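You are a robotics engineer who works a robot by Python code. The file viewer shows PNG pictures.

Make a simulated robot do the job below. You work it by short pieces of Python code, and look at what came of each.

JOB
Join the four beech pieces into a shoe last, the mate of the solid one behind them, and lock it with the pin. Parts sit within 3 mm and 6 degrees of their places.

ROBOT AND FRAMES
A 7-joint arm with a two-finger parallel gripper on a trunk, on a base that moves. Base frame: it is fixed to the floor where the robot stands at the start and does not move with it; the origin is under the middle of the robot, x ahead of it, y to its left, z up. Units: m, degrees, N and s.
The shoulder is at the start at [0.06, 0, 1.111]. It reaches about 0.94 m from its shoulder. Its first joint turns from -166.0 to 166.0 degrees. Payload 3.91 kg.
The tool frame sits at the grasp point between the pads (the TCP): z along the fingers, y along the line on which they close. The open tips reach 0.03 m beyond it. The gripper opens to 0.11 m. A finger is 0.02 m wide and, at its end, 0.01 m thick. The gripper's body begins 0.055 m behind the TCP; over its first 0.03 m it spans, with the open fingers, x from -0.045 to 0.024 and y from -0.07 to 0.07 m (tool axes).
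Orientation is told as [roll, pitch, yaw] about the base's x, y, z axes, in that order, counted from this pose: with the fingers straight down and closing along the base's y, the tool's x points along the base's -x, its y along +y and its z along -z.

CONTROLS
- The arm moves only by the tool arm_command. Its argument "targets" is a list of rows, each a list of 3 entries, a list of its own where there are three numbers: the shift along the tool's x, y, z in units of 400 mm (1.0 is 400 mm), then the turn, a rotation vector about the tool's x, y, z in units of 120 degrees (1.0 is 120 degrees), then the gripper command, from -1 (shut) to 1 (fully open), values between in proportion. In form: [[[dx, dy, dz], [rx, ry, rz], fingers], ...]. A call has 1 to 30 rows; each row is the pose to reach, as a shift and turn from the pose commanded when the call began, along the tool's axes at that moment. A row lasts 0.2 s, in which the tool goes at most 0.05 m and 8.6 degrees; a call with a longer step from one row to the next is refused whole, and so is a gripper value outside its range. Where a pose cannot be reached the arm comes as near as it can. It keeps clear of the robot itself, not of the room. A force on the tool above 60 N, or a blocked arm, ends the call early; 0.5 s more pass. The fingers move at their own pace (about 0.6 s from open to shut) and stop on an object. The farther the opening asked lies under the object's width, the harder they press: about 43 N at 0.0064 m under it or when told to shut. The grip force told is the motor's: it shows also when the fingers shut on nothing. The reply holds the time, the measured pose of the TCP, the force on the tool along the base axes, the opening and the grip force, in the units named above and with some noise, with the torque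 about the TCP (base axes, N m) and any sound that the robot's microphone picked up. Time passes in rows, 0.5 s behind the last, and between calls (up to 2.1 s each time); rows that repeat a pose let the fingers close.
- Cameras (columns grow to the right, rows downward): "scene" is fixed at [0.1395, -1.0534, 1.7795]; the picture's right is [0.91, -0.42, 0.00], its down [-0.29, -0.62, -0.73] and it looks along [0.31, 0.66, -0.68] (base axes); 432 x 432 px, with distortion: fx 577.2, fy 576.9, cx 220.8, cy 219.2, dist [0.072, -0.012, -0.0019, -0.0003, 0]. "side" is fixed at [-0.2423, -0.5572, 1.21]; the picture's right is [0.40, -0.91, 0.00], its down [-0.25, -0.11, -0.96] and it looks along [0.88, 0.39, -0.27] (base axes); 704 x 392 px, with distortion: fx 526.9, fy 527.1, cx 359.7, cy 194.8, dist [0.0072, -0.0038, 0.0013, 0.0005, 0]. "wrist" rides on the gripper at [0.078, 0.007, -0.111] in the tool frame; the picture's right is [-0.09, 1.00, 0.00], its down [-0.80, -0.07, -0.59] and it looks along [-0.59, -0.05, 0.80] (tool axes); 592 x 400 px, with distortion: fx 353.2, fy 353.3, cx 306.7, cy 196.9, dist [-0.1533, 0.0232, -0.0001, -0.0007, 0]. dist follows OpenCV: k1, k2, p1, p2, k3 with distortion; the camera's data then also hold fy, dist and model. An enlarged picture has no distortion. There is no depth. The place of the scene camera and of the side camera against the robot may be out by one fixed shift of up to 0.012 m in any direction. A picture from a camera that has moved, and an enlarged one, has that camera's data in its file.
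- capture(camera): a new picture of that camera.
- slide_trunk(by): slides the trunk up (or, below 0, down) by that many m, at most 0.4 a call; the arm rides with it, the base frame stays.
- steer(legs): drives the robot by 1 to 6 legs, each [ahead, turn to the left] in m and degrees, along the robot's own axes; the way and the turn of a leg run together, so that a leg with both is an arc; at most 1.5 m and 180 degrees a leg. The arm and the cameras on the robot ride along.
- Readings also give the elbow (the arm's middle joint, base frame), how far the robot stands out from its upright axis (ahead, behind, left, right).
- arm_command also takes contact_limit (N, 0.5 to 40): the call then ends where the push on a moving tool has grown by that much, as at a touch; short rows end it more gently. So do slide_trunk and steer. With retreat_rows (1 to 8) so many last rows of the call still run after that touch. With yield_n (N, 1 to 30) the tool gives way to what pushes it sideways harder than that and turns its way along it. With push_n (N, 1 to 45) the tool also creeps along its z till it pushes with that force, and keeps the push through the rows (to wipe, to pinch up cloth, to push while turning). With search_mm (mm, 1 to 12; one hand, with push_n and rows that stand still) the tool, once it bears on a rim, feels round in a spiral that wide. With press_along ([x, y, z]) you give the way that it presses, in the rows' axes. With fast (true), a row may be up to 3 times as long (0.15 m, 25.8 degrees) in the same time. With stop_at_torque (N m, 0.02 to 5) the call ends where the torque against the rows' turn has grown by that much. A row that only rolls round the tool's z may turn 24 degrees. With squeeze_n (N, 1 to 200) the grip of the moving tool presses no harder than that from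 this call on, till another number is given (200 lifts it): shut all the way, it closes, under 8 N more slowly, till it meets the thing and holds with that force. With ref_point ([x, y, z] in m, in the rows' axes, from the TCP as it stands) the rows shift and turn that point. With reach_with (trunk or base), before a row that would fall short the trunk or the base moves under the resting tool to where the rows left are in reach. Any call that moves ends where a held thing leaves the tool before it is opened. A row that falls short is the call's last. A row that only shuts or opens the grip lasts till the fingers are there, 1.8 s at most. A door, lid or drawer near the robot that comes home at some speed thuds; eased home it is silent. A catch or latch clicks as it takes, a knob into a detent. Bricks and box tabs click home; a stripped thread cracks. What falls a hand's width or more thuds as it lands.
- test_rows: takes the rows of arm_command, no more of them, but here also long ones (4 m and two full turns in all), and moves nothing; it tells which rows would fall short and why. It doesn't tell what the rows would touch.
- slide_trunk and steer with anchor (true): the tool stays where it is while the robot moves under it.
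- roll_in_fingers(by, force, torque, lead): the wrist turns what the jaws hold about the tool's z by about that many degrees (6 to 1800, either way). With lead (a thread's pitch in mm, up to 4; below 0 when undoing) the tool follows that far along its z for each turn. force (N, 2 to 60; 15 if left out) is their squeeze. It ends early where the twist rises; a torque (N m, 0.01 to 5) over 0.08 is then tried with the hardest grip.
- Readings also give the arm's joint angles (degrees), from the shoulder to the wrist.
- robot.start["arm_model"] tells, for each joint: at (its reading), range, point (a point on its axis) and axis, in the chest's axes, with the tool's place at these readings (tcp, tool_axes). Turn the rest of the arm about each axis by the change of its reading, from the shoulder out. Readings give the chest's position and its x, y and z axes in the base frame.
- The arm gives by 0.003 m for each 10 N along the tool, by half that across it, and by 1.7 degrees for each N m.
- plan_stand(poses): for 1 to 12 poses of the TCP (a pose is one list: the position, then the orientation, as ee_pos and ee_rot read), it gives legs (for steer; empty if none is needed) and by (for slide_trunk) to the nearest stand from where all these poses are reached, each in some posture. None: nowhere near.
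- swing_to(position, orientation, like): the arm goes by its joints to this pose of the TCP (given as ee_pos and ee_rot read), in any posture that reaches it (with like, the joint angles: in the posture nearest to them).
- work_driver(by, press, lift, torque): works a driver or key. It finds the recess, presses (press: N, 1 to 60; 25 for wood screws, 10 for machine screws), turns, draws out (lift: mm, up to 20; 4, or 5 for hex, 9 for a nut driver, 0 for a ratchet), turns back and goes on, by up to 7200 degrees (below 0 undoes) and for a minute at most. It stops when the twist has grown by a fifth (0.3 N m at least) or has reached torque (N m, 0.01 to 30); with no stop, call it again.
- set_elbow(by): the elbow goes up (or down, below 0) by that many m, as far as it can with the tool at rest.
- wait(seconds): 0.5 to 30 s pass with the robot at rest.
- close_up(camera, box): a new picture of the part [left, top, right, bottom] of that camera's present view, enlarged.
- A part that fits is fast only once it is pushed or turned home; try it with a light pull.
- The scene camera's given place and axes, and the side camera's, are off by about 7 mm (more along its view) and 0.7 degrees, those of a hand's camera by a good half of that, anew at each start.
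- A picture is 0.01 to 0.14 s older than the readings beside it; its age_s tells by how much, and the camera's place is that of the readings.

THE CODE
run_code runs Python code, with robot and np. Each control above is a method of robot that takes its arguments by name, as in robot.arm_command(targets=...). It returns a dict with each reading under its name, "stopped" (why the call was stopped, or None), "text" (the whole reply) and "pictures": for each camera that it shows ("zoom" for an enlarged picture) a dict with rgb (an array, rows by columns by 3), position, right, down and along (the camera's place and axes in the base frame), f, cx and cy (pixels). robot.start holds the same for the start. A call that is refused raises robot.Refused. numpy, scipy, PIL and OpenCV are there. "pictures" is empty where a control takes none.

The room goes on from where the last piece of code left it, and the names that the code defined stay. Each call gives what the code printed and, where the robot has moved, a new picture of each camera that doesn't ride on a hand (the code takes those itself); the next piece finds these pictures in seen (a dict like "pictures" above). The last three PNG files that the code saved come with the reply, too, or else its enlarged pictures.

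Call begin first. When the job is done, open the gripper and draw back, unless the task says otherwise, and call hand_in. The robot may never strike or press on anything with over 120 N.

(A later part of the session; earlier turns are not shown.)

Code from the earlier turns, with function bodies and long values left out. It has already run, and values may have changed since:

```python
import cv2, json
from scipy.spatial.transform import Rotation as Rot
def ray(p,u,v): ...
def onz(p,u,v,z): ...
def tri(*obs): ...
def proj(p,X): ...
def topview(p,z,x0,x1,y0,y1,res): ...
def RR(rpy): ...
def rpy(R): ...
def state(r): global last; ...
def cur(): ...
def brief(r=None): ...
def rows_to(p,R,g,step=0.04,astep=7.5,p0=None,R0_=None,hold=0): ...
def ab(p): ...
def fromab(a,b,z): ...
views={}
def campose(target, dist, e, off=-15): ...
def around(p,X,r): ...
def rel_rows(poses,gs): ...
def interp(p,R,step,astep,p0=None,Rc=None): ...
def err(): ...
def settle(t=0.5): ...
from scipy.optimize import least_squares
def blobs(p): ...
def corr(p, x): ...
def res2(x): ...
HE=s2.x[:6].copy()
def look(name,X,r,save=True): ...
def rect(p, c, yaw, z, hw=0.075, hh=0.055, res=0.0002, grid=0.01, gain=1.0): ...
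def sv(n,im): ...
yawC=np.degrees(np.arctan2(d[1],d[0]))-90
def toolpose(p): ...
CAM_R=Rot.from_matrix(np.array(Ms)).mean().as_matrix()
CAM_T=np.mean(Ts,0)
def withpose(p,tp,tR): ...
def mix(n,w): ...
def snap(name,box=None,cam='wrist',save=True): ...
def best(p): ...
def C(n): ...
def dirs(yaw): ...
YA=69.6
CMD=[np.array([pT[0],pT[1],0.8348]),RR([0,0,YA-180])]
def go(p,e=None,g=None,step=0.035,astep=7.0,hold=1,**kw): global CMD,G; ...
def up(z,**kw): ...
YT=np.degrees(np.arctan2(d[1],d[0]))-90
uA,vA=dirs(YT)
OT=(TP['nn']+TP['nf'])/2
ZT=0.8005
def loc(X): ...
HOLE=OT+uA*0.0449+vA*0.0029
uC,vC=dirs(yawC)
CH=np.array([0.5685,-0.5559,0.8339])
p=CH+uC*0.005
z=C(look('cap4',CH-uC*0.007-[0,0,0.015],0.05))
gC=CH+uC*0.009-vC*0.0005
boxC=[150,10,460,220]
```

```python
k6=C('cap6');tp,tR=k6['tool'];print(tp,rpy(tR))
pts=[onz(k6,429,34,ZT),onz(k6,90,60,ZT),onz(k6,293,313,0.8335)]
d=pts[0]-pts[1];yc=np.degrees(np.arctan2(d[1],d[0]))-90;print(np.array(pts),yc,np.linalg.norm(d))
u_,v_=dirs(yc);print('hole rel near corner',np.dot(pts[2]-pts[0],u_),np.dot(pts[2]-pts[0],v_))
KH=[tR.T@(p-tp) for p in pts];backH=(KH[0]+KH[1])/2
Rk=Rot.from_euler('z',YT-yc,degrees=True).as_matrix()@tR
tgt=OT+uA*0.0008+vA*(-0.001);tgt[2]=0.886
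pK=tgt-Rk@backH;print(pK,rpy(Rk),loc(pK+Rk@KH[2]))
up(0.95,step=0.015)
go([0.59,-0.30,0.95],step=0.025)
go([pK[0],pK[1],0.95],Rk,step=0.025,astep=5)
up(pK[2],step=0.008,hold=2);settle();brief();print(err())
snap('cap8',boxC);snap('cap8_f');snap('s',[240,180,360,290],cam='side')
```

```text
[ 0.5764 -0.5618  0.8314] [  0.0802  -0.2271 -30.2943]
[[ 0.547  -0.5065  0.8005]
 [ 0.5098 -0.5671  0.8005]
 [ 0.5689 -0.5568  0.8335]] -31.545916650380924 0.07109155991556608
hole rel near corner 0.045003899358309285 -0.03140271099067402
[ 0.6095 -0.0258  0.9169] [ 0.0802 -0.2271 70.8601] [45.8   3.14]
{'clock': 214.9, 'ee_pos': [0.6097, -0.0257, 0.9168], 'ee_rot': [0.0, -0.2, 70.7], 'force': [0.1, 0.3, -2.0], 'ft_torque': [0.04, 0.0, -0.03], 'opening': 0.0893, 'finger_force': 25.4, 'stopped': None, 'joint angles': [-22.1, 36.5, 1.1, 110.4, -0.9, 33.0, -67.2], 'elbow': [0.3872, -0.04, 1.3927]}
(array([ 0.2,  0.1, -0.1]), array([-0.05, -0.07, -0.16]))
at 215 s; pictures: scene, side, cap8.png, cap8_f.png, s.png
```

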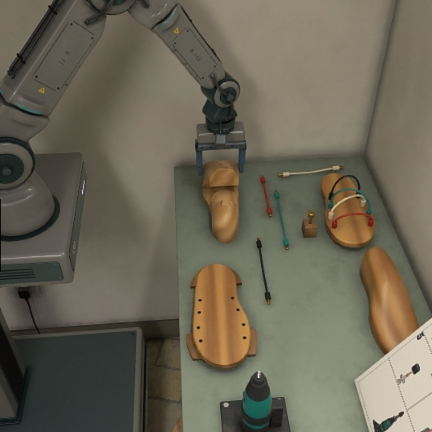

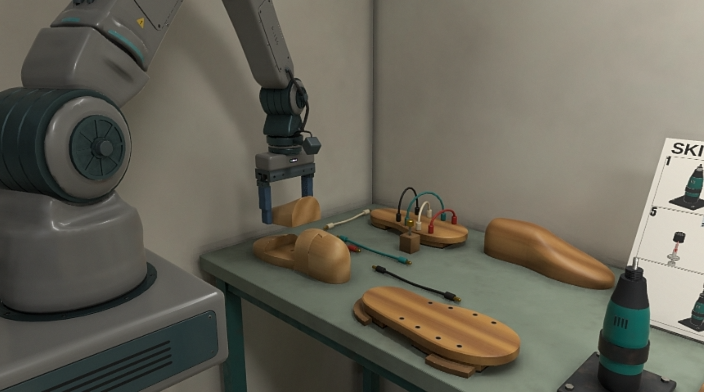

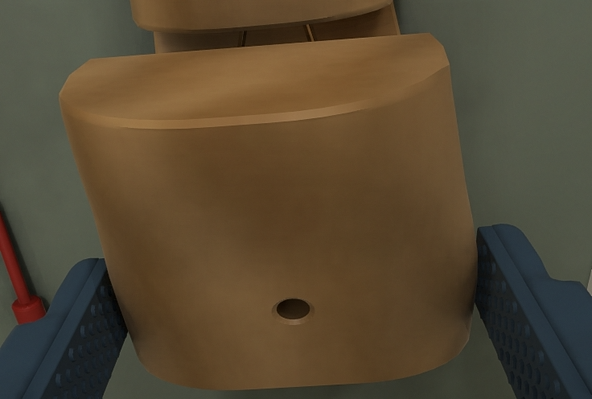

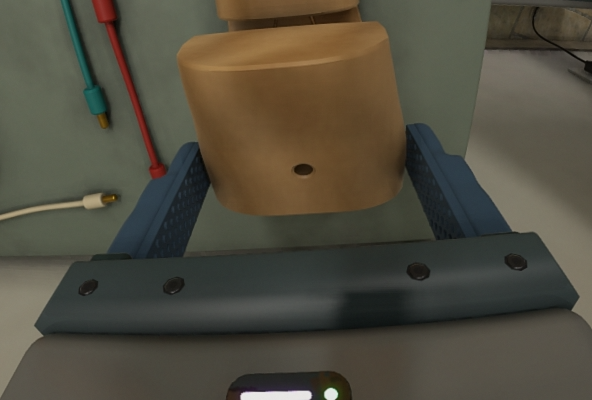

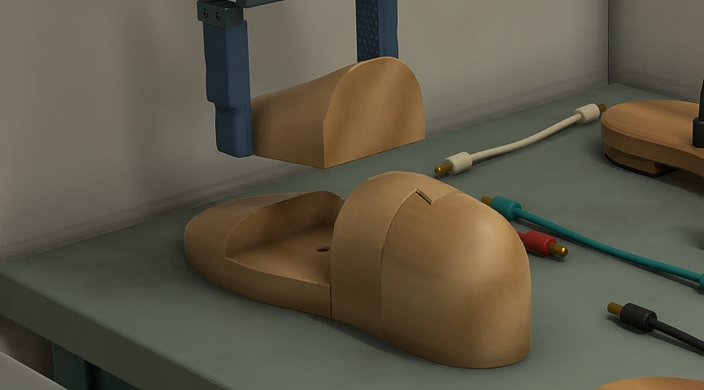

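```python
z=C(snap('cap9',[205,0,395,128],save=False))
im=np.clip(z['rgb']*1.5,0,255).astype(np.uint8)
def W(u,v,zz): 
    X=OT+uA*u+vA*v;X[2]=zz;return X
sv('a',im)
sv('b',rect(z,W(0.01,0,0),YT-90,0.8200,hw=0.045,hh=0.02,res=0.0001,grid=0.005,gain=1.5))
tp,tR=z['tool'];print((tp+tR@backH)[2],loc(tp+tR@KH[0]),loc(tp+tR@KH[1]))
print('mid top', tri((C('mid1'),265,165),(C('mid2'),185,215)))
```

```text
0.8856144885246049 [ 1.   34.38] [  0.81 -36.71]
mid top (array([ 0.5262, -0.1263,  0.8656]), [0.00418403797904784, 0.004184037979047883])
at 215 s; pictures: a.png, b.png
```

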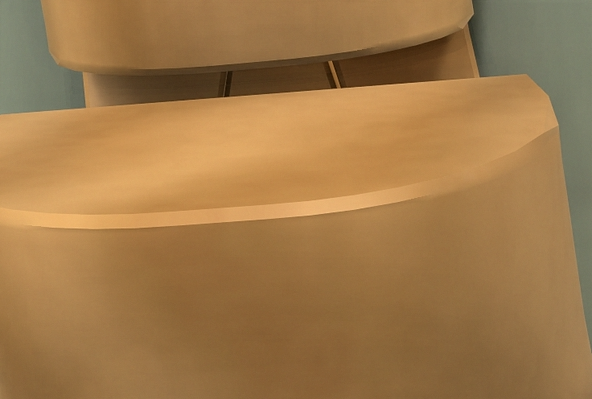

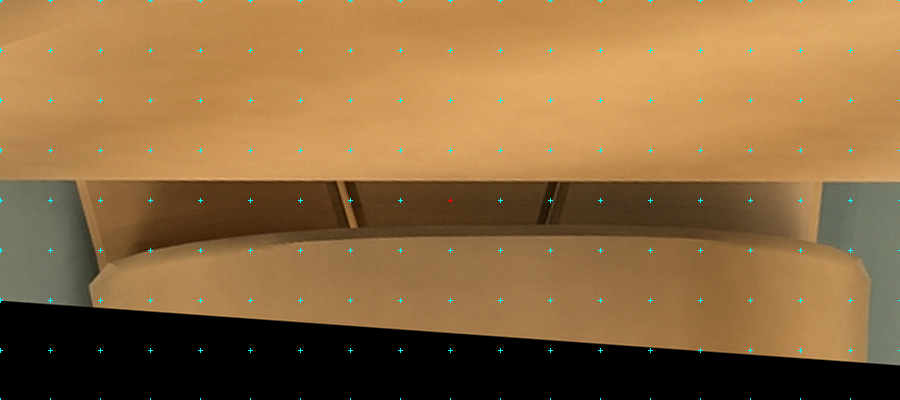

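```python
go(CMD[0]+vA*0.0003+[0,0,-0.0165],step=0.002,hold=2,contact_limit=3);brief()
z=C(snap('cap10',[215,0,385,115],save=False))
sv('a',np.clip(z['rgb']*1.5,0,255).astype(np.uint8))
tp,tR=z['tool'];zb=(tp+tR@backH)[2];print(zb,loc(tp+tR@KH[0]),loc(tp+tR@KH[1]))
sv('b',rect(z,W(0.0,0,0),YT-90,0.868,hw=0.045,hh=0.012,res=0.0001,grid=0.005,gain=1.5))
snap('s',[250,195,340,275],cam='side')
```

```text
{'clock': 217.3, 'ee_pos': [0.61, -0.0258, 0.8993], 'ee_rot': [-0.1, -0.2, 70.7], 'force': [-0.6, 0.5, -0.7], 'ft_torque': [0.02, 0.0, 0.0], 'opening': 0.0893, 'finger_force': 25.3, 'stopped': None, 'joint angles': [-23.0, 38.4, 0.0, 110.4, 0.3, 31.0, -68.2], 'elbow': [0.3947, -0.0331, 1.3872]}
0.8689438726218982 [ 0.66 34.47] [  0.46 -36.62]
at 217 s; pictures: scene, side, a.png, b.png, s.png
```

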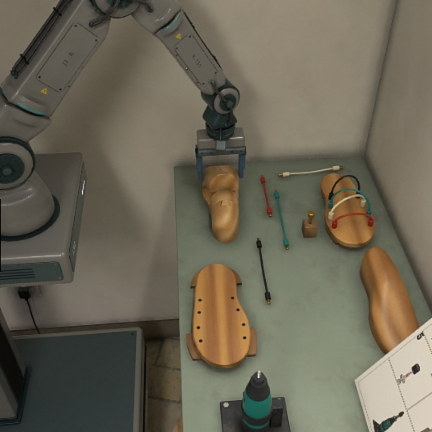

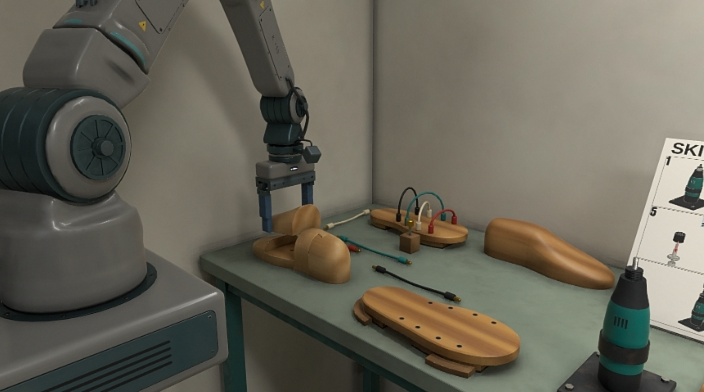

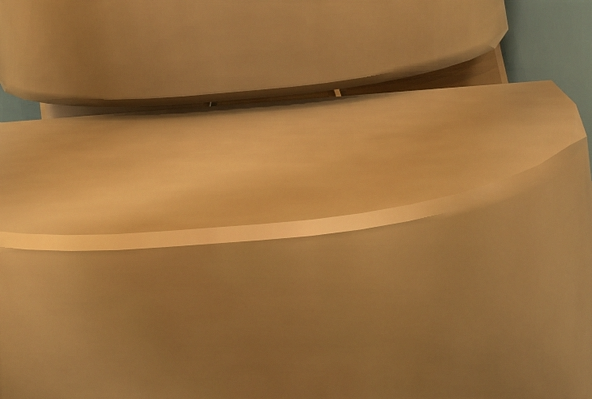

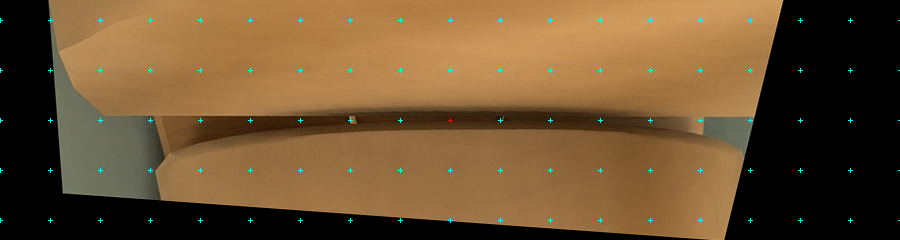

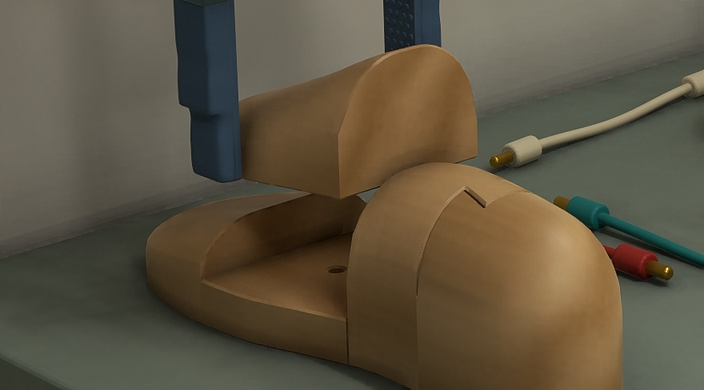

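```python
r=up(0.876,step=0.0015,hold=2,contact_limit=3);brief()
snap('s',[250,205,330,280],cam='side')
snap('s2',[190,155,260,225],cam='scene')
z=C(snap('cap11',[150,10,460,220]))
```

```text
{'clock': 221.3, 'ee_pos': [0.6087, -0.0251, 0.8759], 'ee_rot': [0.0, -0.2, 70.7], 'force': [-0.1, -0.1, -1.2], 'ft_torque': [0.02, 0.02, 0.0], 'opening': 0.0893, 'finger_force': 25.0, 'stopped': None, 'joint angles': [-23.0, 41.4, 0.2, 110.4, 0.1, 28.1, -68.0], 'elbow': [0.4107, -0.0358, 1.3737]}
at 221 s; pictures: scene, side, s.png, s2.png, cap11.png
```

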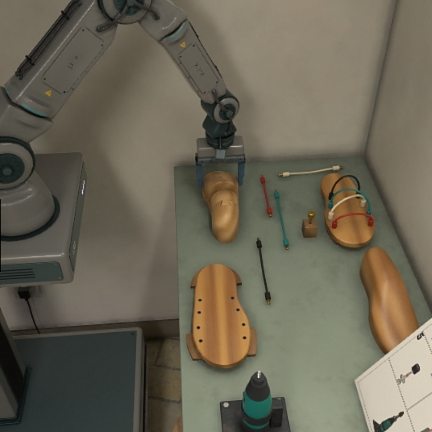

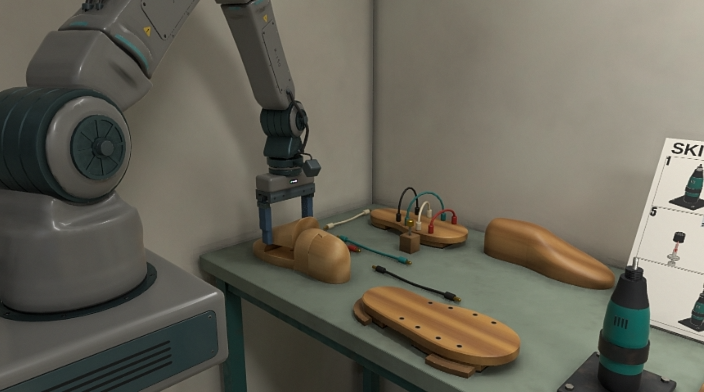

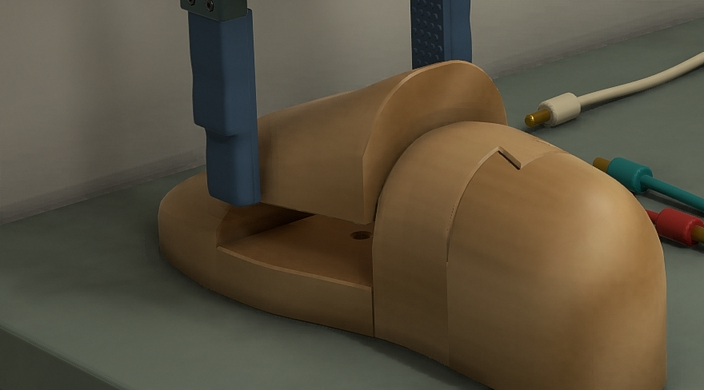

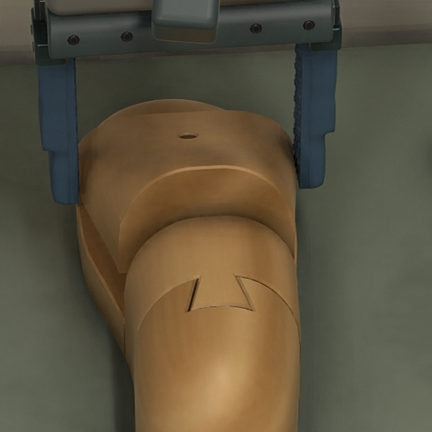

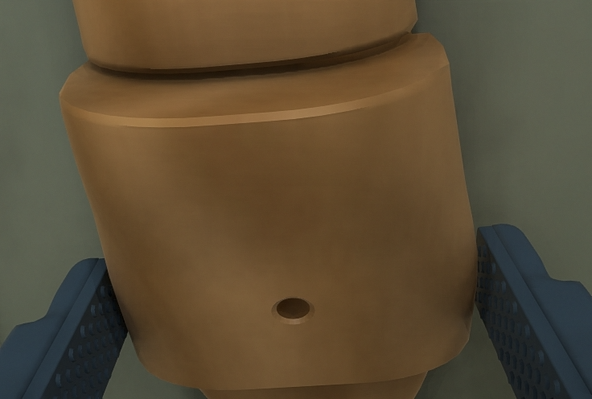

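```python
r=up(0.862,step=0.001,hold=2,contact_limit=3);brief()
if not r['stopped']:
    r=up(0.848,step=0.001,hold=2,contact_limit=4);brief()
snap('s',[250,205,330,280],cam='side')
z=C(snap('cap12',[150,10,460,220]))
```

```text
STOP stopped in row 8: the force on the tool changed by as much as was asked; the commanded pose now lies on the row's line, as far along as the tool got
{'clock': 223.5, 'ee_pos': [0.609, -0.0249, 0.8694], 'ee_rot': [0.0, -0.2, 70.7], 'force': [-0.2, -0.2, -1.7], 'ft_torque': [0.04, -0.01, 0.0], 'opening': 0.0893, 'finger_force': 25.0, 'stopped': "stopped in row 8: the force on the tool changed by as much as was asked; the commanded pose now lies on the row's line, as far along as the tool got", 'joint angles': [-22.9, 42.1, 0.2, 110.2, 0.1, 27.6, -68.0], 'elbow': [0.4099, -0.0356, 1.3643]}
at 224 s; pictures: scene, side, s.png, cap12.png
```

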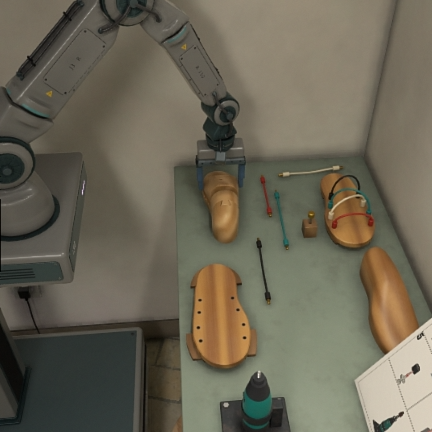

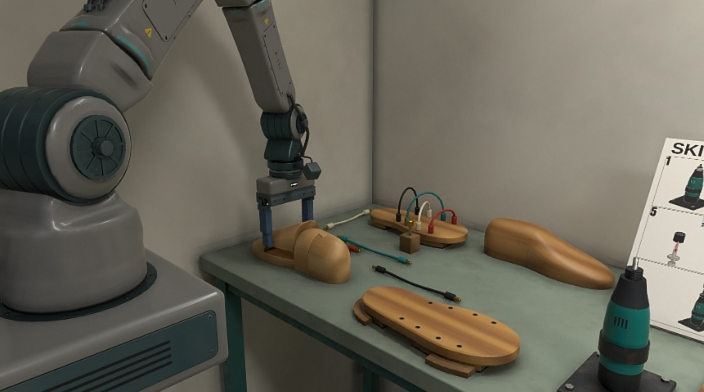

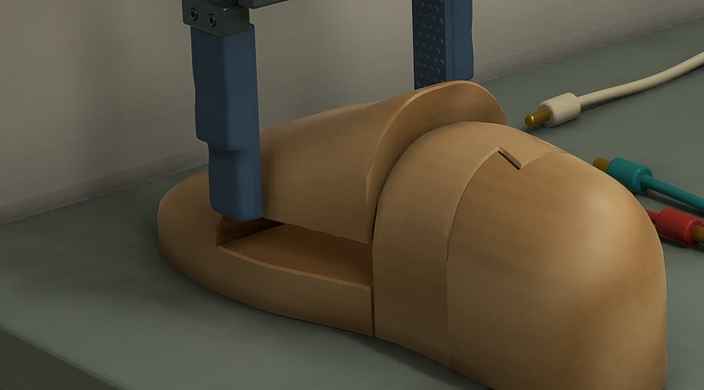

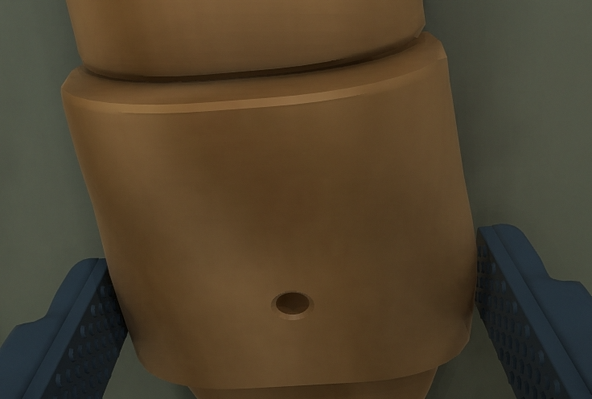

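```python
up(0.875,step=0.002)
r=up(0.917,step=0.004,hold=3,contact_limit=4);brief()
z=C(snap('cap13',boxC))
z=C(snap('cap13b',[205,0,395,128],save=False));sv('a',np.clip(z['rgb']*1.5,0,255).astype(np.uint8))
snap('s',[240,180,360,290],cam='side')
for n in ('gap1','gap2','cap9','cap10','cap13b'): c=C(n);print(n,loc(c['position']),c['position'][2])
```

```text
{'clock': 227.4, 'ee_pos': [0.6091, -0.0261, 0.9167], 'ee_rot': [0.0, -0.2, 70.7], 'force': [0.0, 0.6, -1.1], 'ft_torque': [0.05, 0.0, -0.02], 'opening': 0.0893, 'finger_force': 25.1, 'stopped': None, 'joint angles': [-22.5, 36.2, 0.5, 110.6, -0.3, 33.0, -67.7], 'elbow': [0.3834, -0.0405, 1.3968]}
gap1 [43.89 -9.36] 1.090836594503366
gap2 [ 46.88 108.11] 1.057715952439987
cap9 [-24.1    8.77] 1.028361779892752
cap10 [-24.55   9.09] 1.0116563161490544
cap13b [-24.38   9.33] 1.0291223383433885
at 227 s; pictures: scene, side, cap13.png, a.png, s.png
```

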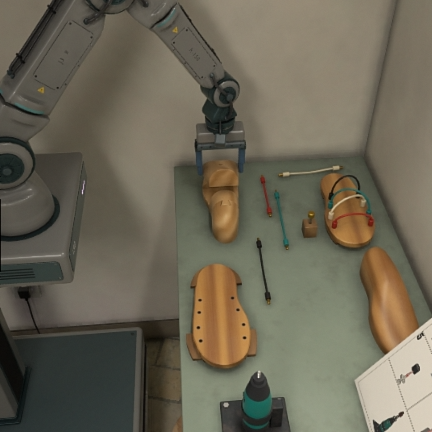

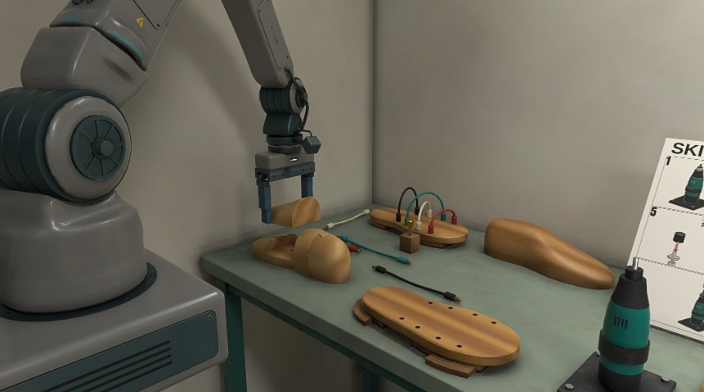

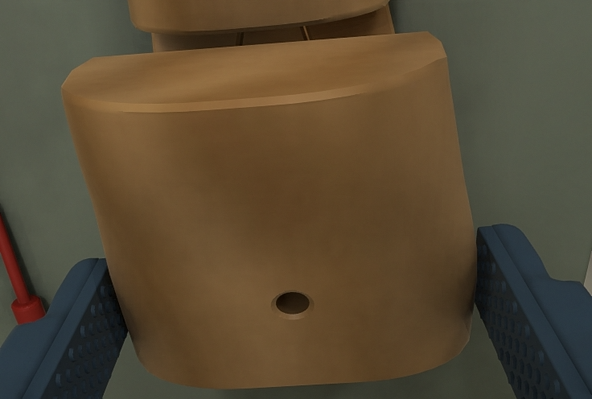

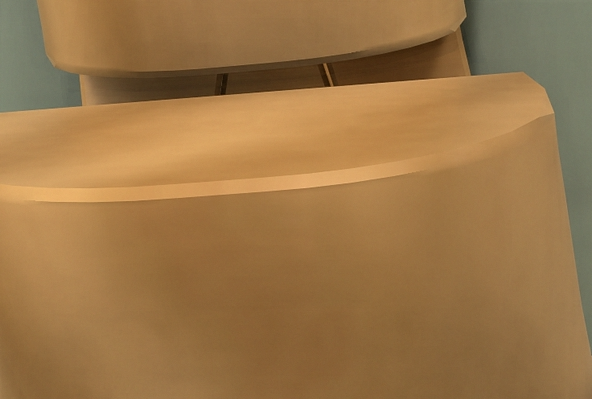

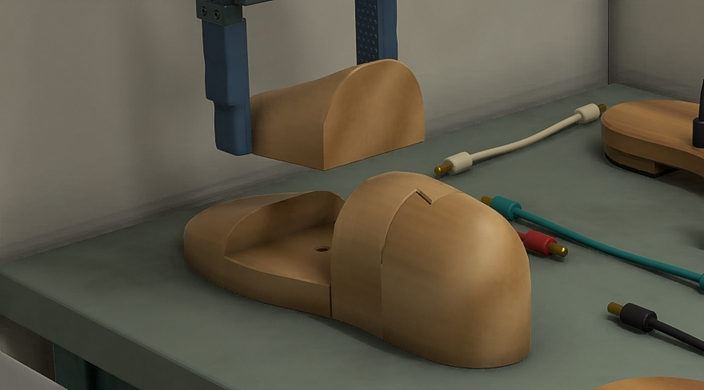

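```python
def intool(p): return corr(withpose(p,np.zeros(3),np.eye(3)),HE)
a8=intool(views['cap8']);a13=intool(views['cap13'])
def edge_y(p,x,y0,y1,sign=1):
    g=p['rgb'].astype(float).sum(2)[:,x-3:x+4].mean(1);d=np.gradient(g)[y0:y1]*sign;k=int(np.argmax(d));w=np.clip(d[max(k-2,0):k+3],0,None);return y0+max(k-2,0)+np.dot(w,np.arange(len(w)))/w.sum()
def holec(p,x,y):
    g=p['rgb'].astype(float)[y-20:y+20,x-26:x+26,0];m=g<(g.min()+np.median(g))/2;yy,xx=np.nonzero(m);return x-26+xx.mean(),y-20+yy.mean()
f8=[(255,edge_y(a8,255,100,130)),(255,edge_y(a8,255,38,55)),holec(a8,293,309)]
f13=[(255,edge_y(a13,255,88,115)),(255,edge_y(a13,255,38,55)),holec(a13,292,303)]
print(f8,f13)
zs=[0.031-0.0567,0.031,0.031-0.033]
P8=[onz(a8,*uv,zz) for uv,zz in zip(f8,zs)];print(np.array(P8))
piv=np.array([0,0,0.028])
def mv(x,P): return Rot.from_rotvec([0,x[0],0]).apply(np.array(P)-piv)+piv+np.array([x[1],0,x[2]])
ft=least_squares(lambda x:np.r_[proj(a13,mv(x,P8))[:,1]-np.array(f13)[:,1],x[1]/0.0002*0.3,x[2]/0.0002*0.3],[0,0,0],x_scale=[.01,.001,.001]);print(np.degrees(ft.x[0]),ft.x[1:]*1000,ft.fun)
for n in ('cap9','cap10','cap13b'):
    c=C(n);x=290
    print(n,[ (y,loc(onz(c,x,y,0.8772))) for y in {'cap9':[66],'cap10':[96],'cap13b':[67]}[n]])
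ims=[cv2.resize(np.clip(views[n]['rgb'][40:130,220:360]*1.5,0,255).astype(np.uint8),None,fx=4,fy=4,interpolation=cv2.INTER_CUBIC) for n in ('cap9','cap10','cap13b')]
sv('a',np.vstack(ims))
```

```text
[(255, np.float64(114.37072503419972)), (255, np.float64(45.489787581699346)), (np.float64(292.7760910815939), np.float64(308.3510436432638))] [(255, np.float64(97.32789317507418)), (255, np.float64(44.15507190050525)), (np.float64(292.0495575221239), np.float64(302.2796460176991))]
[[ 0.0557  0.0001 -0.0257]
 [ 0.0545 -0.0032  0.031 ]
 [ 0.01    0.0006 -0.002 ]]
-1.7705142800778058 [0.0515 0.3305] [-0.1205 -0.1429  0.4375  0.0772  0.4958]
cap9 [(66, array([-1.08,  4.03]))]
cap10 [(96, array([-1.54,  4.54]))]
cap13b [(67, array([-1.06,  4.57]))]
at 227 s; pictures: a.png
```

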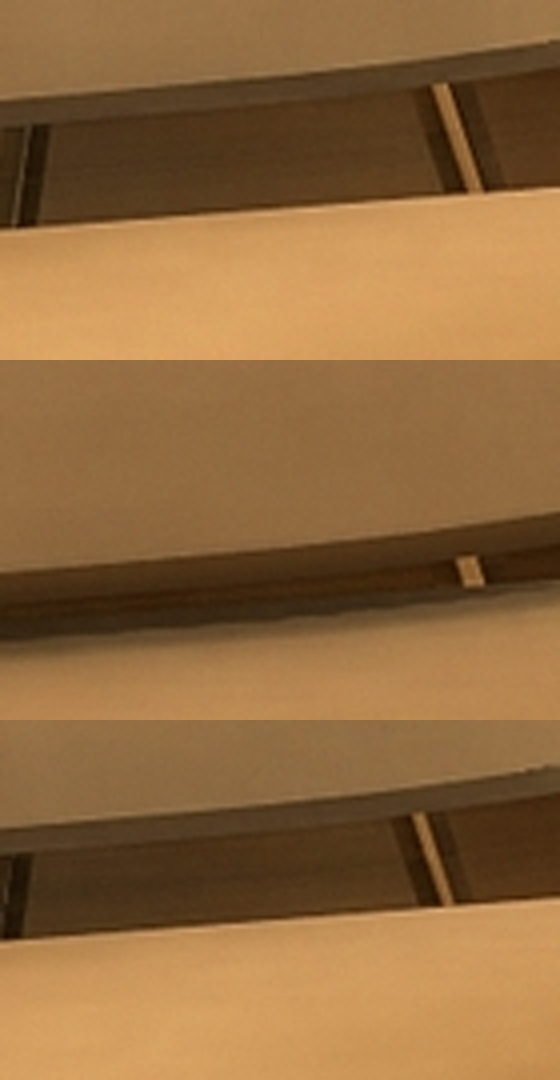

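```python
back_now=CMD[0]+CMD[1]@backH
KH2=mv(ft.x,KH);backH2=(KH2[0]+KH2[1])/2
Rk2=CMD[1]@Rot.from_rotvec([0,-ft.x[0],0]).as_matrix()
tb=back_now-uA*0.0013;tb[2]=0.8795
go(tb-Rk2@backH2+[0,0,0.005],Rk2,step=0.002,astep=1,hold=2)
r=up(CMD[0][2]-0.005,step=0.001,hold=3,contact_limit=3);brief()
z=C(snap('cap14',[240,0,340,68],save=False));sv('a',np.clip(z['rgb']*1.5,0,255).astype(np.uint8))
tp,tR=z['tool'];zb=(tp+tR@backH2)[2];print(zb,loc(tp+tR@KH2[0]),loc(tp+tR@KH2[1]))
sv('b',rect(z,W(0.0,0,0),YT-90,0.8772,hw=0.02,hh=0.008,res=0.00005,grid=0.002,gain=1.5))
```

```text
{'clock': 230.3, 'ee_pos': [0.6077, -0.0255, 0.9116], 'ee_rot': [0.0, 1.3, 70.7], 'force': [0.1, 0.2, -1.9], 'ft_torque': [0.0, -0.02, -0.02], 'opening': 0.0893, 'finger_force': 25.9, 'stopped': None, 'joint angles': [-24.2, 37.2, -0.7, 110.0, -1.5, 33.4, -66.1], 'elbow': [0.389, -0.0308, 1.3916]}
0.8797836461114411 [-0.23 35.26] [ -0.39 -35.83]
at 230 s; pictures: scene, side, a.png, b.png
```

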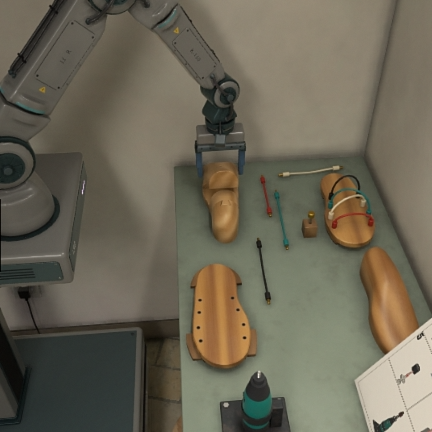

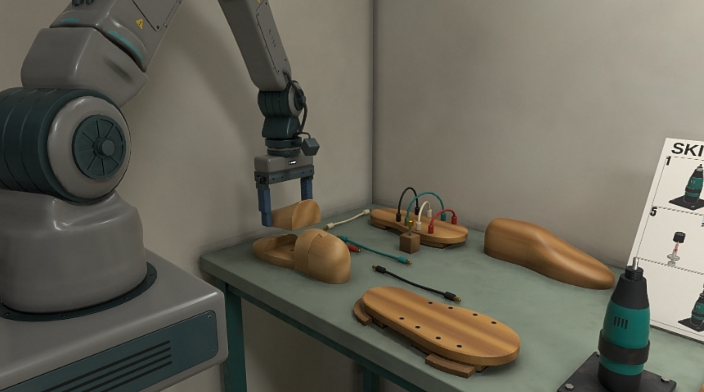

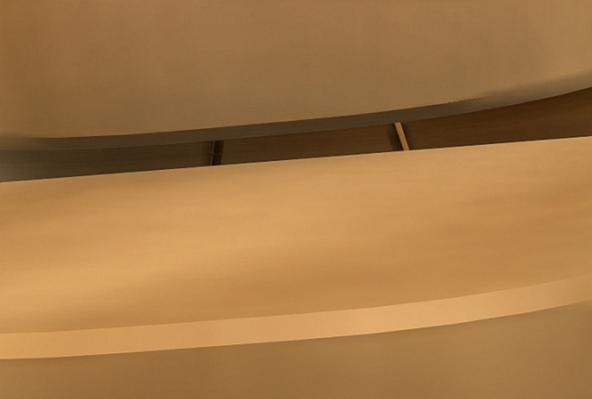

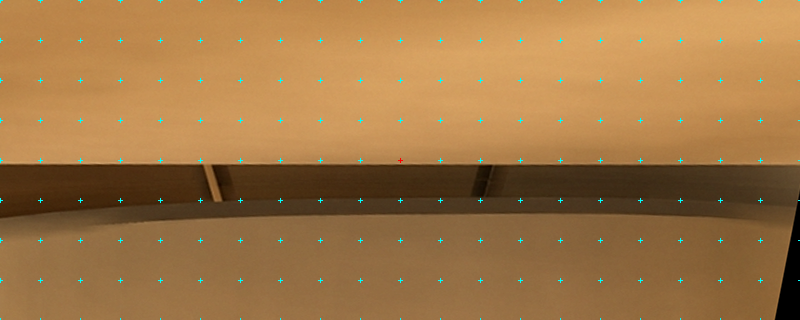

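```python
def capcheck(name):
    z=C(snap(name,[185,0,405,148],save=False));tp,tR=z['tool']
    zb=(tp+tR@backH2)[2];print('zb',zb,'corners',loc(tp+tR@KH2[0]),loc(tp+tR@KH2[1]),'hole',loc(tp+tR@KH2[2]))
    a=rect(z,W(0.01,0,0),YT-90,0.8200,hw=0.045,hh=0.008,res=0.0001,grid=0.005,gain=1.5)
    b=rect(z,W(0.0,0,0),YT-90,0.8772,hw=0.045,hh=0.008,res=0.0001,grid=0.005,gain=1.5)
    c=rect(z,W(0.0,0,0),YT-90,zb,hw=0.045,hh=0.008,res=0.0001,grid=0.005,gain=1.5)
    ref=rect(C('gap1'),W(0.01,0,0),YT-90,0.8200,hw=0.045,hh=0.008,res=0.0001,grid=0.005,gain=1.5)
    sv('b',np.vstack([ref,a,b,c]))
go(CMD[0]-uA*0.0006-vA*0.0004,hold=3)
capcheck('cap15')
```

```text
zb 0.8803713714420403 corners [-1.  35.1] [ -1.16 -35.99] hole [43.87  3.59]
at 231 s; pictures: scene, side, b.png
```

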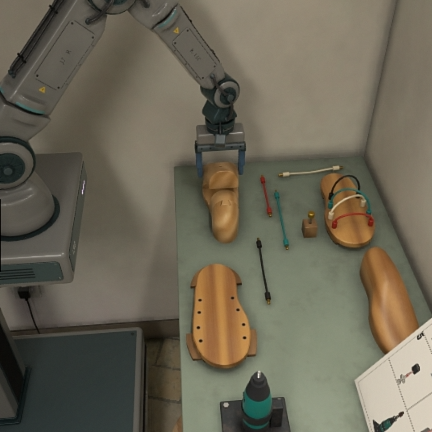

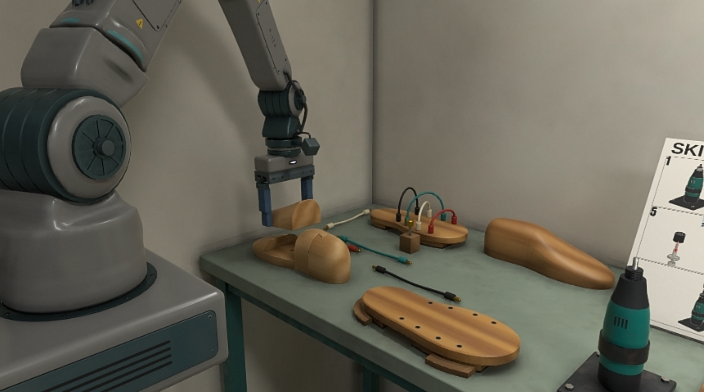

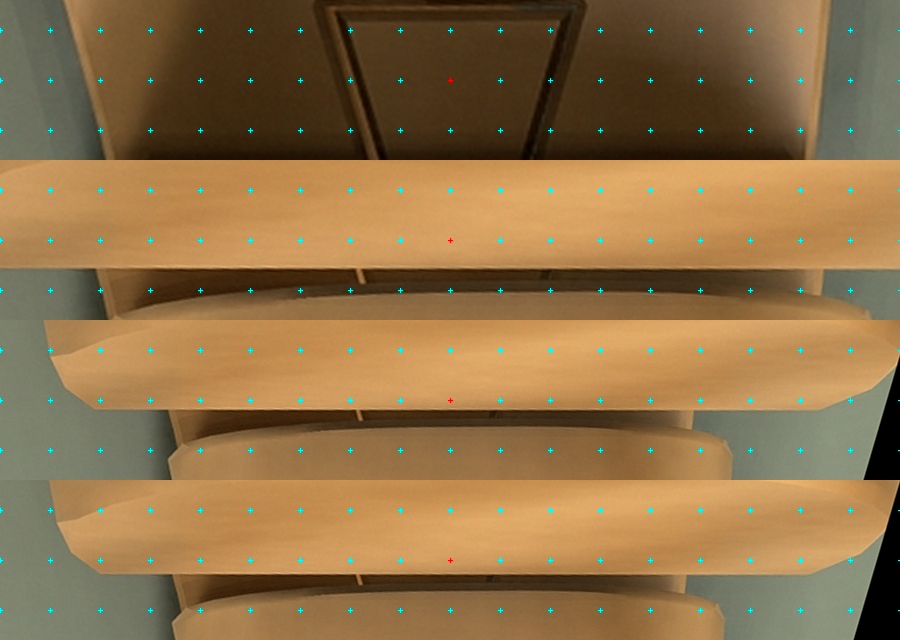

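```python
go(CMD[0]-vA*0.0012,hold=3)
capcheck('cap16')
```

```text
zb 0.8791415296389251 corners [-0.03 34.21] [ -0.2  -36.88] hole [44.84  2.7 ]
at 232 s; pictures: scene, side, b.png
```

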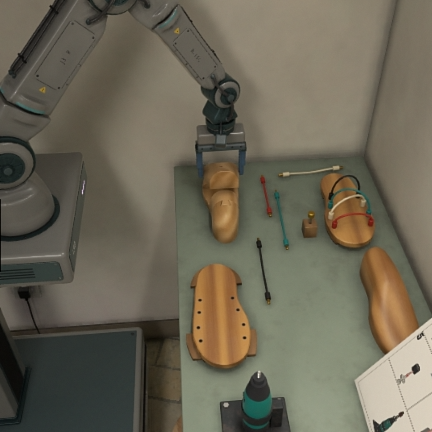

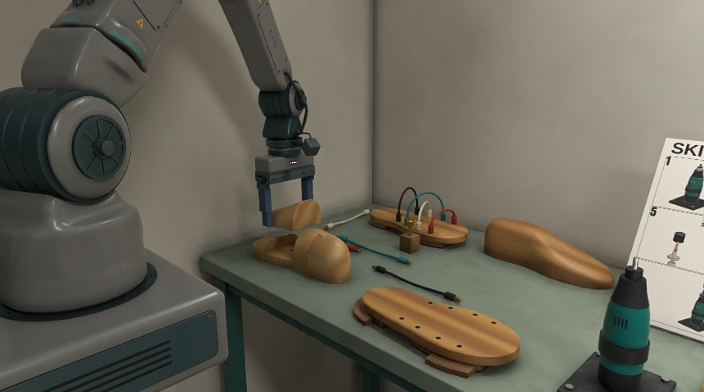

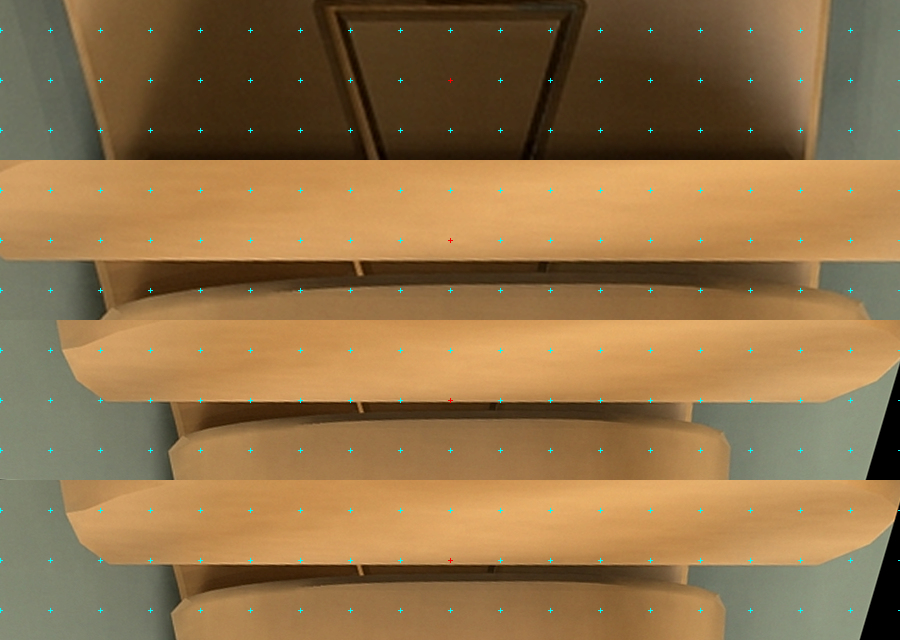

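```python
r=up(0.876,step=0.0015,hold=2,contact_limit=2.5);brief()
if not r['stopped']:
    r=up(0.863,step=0.001,hold=2,contact_limit=2.5);brief()
snap('s',[250,205,330,280],cam='side')
z=C(snap('cap17',boxC))
```

```text
{'clock': 237.5, 'ee_pos': [0.6107, -0.0269, 0.8756], 'ee_rot': [0.0, 1.3, 70.7], 'force': [-0.1, -0.1, -0.9], 'ft_torque': [0.02, 0.0, 0.05], 'opening': 0.0893, 'finger_force': 25.7, 'stopped': None, 'joint angles': [-23.9, 41.6, -0.5, 109.6, -1.8, 29.5, -65.9], 'elbow': [0.4121, -0.0316, 1.3695]}
{'clock': 240.9, 'ee_pos': [0.6102, -0.0271, 0.8642], 'ee_rot': [0.0, 1.3, 70.7], 'force': [0.5, 0.2, -1.2], 'ft_torque': [0.03, -0.03, 0.01], 'opening': 0.0893, 'finger_force': 25.6, 'stopped': None, 'joint angles': [-23.8, 43.2, -0.5, 109.3, -1.9, 28.2, -65.7], 'elbow': [0.4173, -0.03, 1.3592]}
at 241 s; pictures: scene, side, s.png, cap17.png
```

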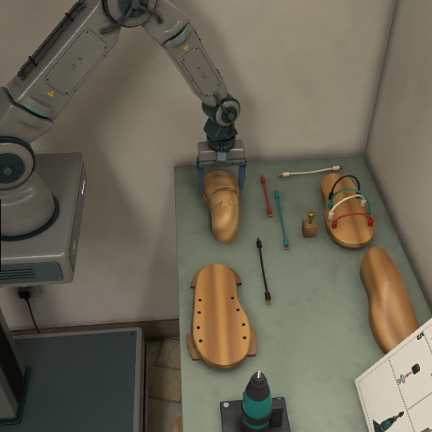

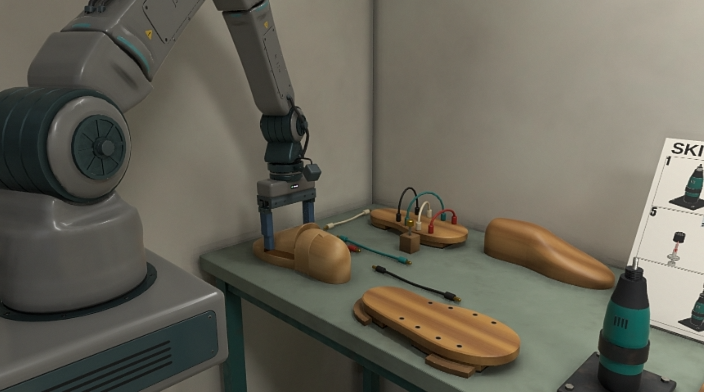

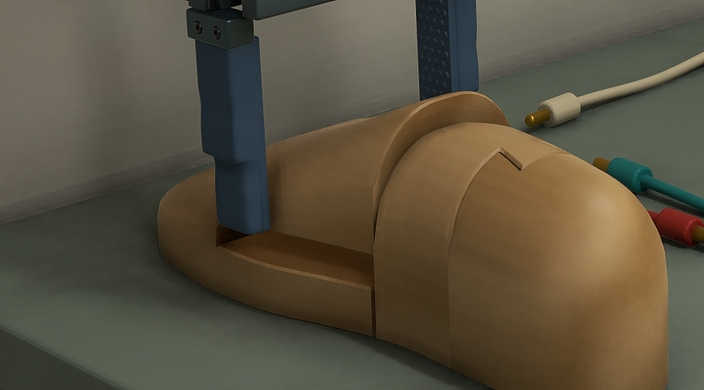

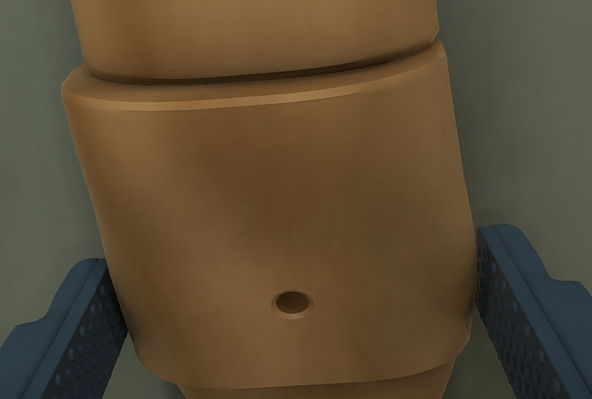

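```python
r=up(0.848,step=0.001,hold=2,contact_limit=4);brief()
snap('s',[250,205,330,280],cam='side')
z=C(snap('cap18',boxC))
```

```text
STOP stopped in row 16: the force on the tool changed by as much as was asked; the commanded pose now lies on the row's line, as far along as the tool got
{'clock': 244.6, 'ee_pos': [0.6107, -0.0267, 0.8516], 'ee_rot': [0.0, 1.5, 70.5], 'force': [-0.8, 0.0, 0.8], 'ft_torque': [-0.01, -0.03, 0.0], 'opening': 0.0893, 'finger_force': 25.3, 'stopped': "stopped in row 16: the force on the tool changed by as much as was asked; the commanded pose now lies on the row's line, as far along as the tool got", 'joint angles': [-23.9, 44.8, -0.5, 109.1, -2.1, 26.7, -65.5], 'elbow': [0.4235, -0.0314, 1.3546]}
at 245 s; pictures: scene, side, s.png, cap18.png
```

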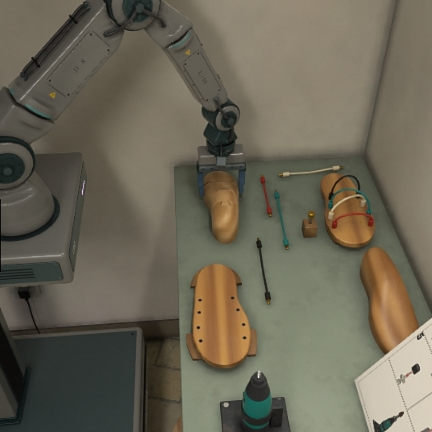

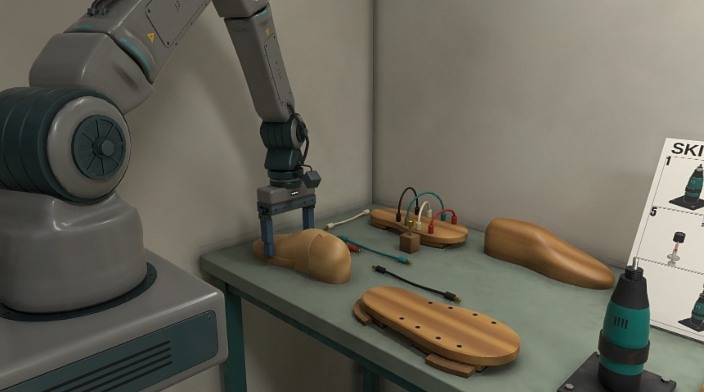

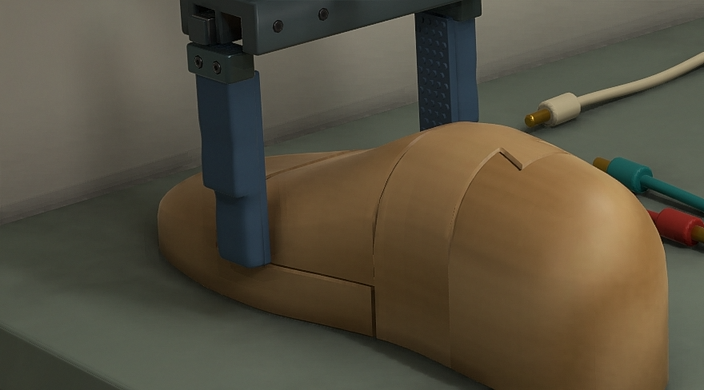

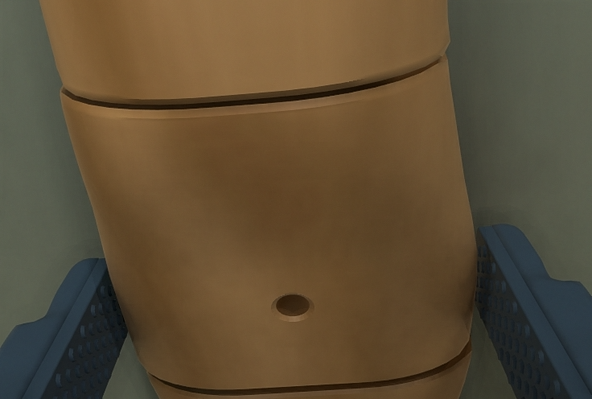

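```python
go(CMD[0],None,1.0,hold=4);brief()
up(0.95,step=0.015)
def camat(pos,e):
    R=RR(e);Mc=CAM_R;return np.array(pos)-R@(CAM_T+Mc@HE[:3])
go(CMD[0],[0,0,-20])
e=[0,18,YA-180];p=camat([HOLE[0],HOLE[1],1.05],e);print(p)
go(p+[0,0,0.03],e);go(p,e,step=0.01);settle();brief()
HT=HOLE.copy();HT[2]=0.8535
z=C(look('hole1',HT,0.018,save=False));print(loc(z['position']))
sv('a',rect(z,HT,YT,0.8535,hw=0.008,hh=0.008,res=0.00003,grid=0.002,gain=2.0))
look('hole1w',HT-uA*0.01,0.07)
```

```text
{'clock': 246.0, 'ee_pos': [0.6108, -0.0265, 0.8514], 'ee_rot': [0.0, 1.5, 70.5], 'force': [0.2, 0.4, 0.3], 'ft_torque': [-0.01, -0.01, 0.01], 'opening': 0.1099, 'finger_force': 0.1, 'stopped': None, 'joint angles': [-23.9, 44.8, -0.5, 109.1, -2.1, 26.7, -65.5], 'elbow': [0.4235, -0.0314, 1.3546]}
[ 0.5847 -0.0697  0.9191]
{'clock': 256.2, 'ee_pos': [0.5843, -0.0706, 0.9189], 'ee_rot': [0.0, 17.9, -110.5], 'force': [-0.9, 0.1, -0.2], 'ft_torque': [0.01, 0.0, -0.02], 'opening': 0.1099, 'finger_force': 0.1, 'stopped': None, 'joint angles': [-31.8, 36.8, -26.9, 118.5, 58.1, 40.4, 50.6], 'elbow': [0.3837, -0.0156, 1.3942]}
[44.65  3.22]
at 256 s; pictures: scene, side, a.png, hole1w.png
```

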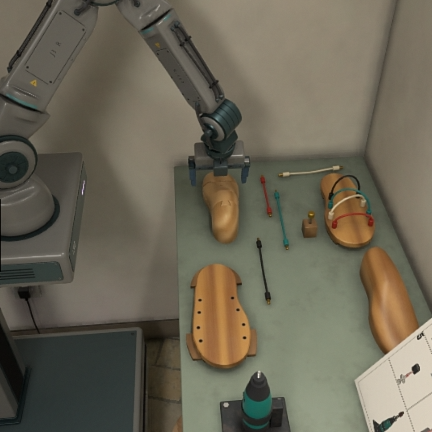

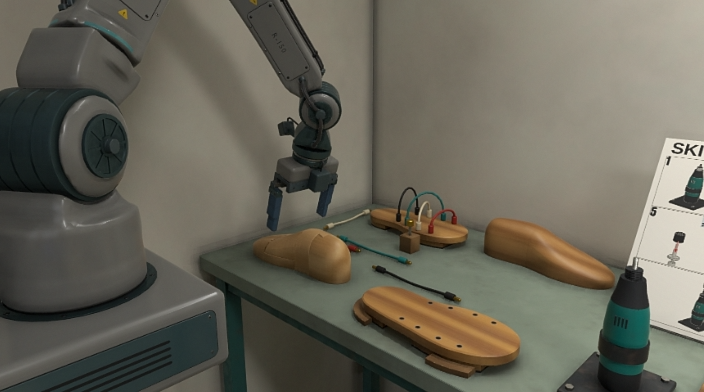

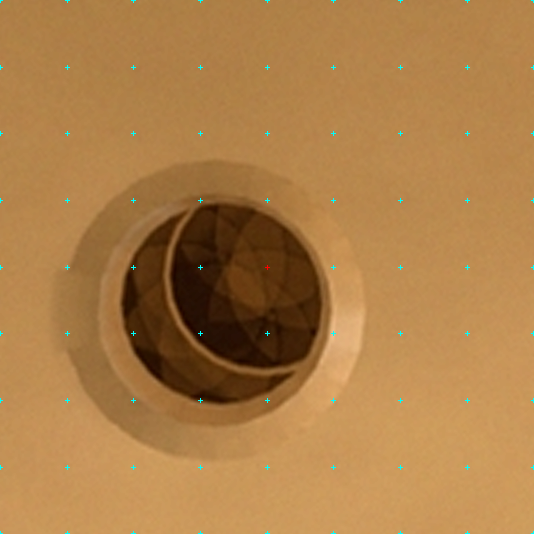

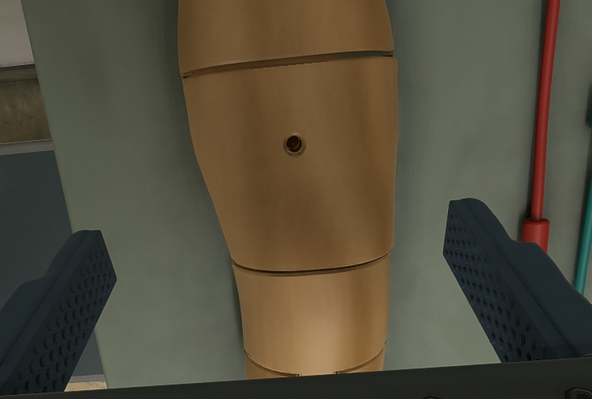

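```python
z=C(look('seam1',W(0.0755,0.003,0.84),0.04,save=False))
sv('a',rect(z,W(0.075,0.003,0),YT-90,0.838,hw=0.055,hh=0.012,res=0.0001,grid=0.005,gain=1.6))
p=camat(W(0.0,0.0,1.06),e);go(p+[0,0,0.01],e);settle();brief()
z=C(look('seam2',W(-0.02,0.0,0.87),0.042,save=False));print(loc(z['position']))
sv('b',rect(z,W(-0.02,0.0,0),YT-90,0.875,hw=0.045,hh=0.042,res=0.0001,grid=0.005,gain=1.4))
```

```text
{'clock': 257.7, 'ee_pos': [0.5712, -0.1113, 0.9395], 'ee_rot': [0.0, 17.9, -110.5], 'force': [-0.7, 0.4, 0.2], 'ft_torque': [-0.02, 0.01, -0.01], 'opening': 0.1099, 'finger_force': 0.0, 'stopped': None, 'joint angles': [-28.2, 34.3, -29.6, 118.9, 54.1, 43.7, 48.7], 'elbow': [0.3724, -0.0318, 1.4078]}
[0.69 0.37]
at 258 s; pictures: scene, side, a.png, b.png
```

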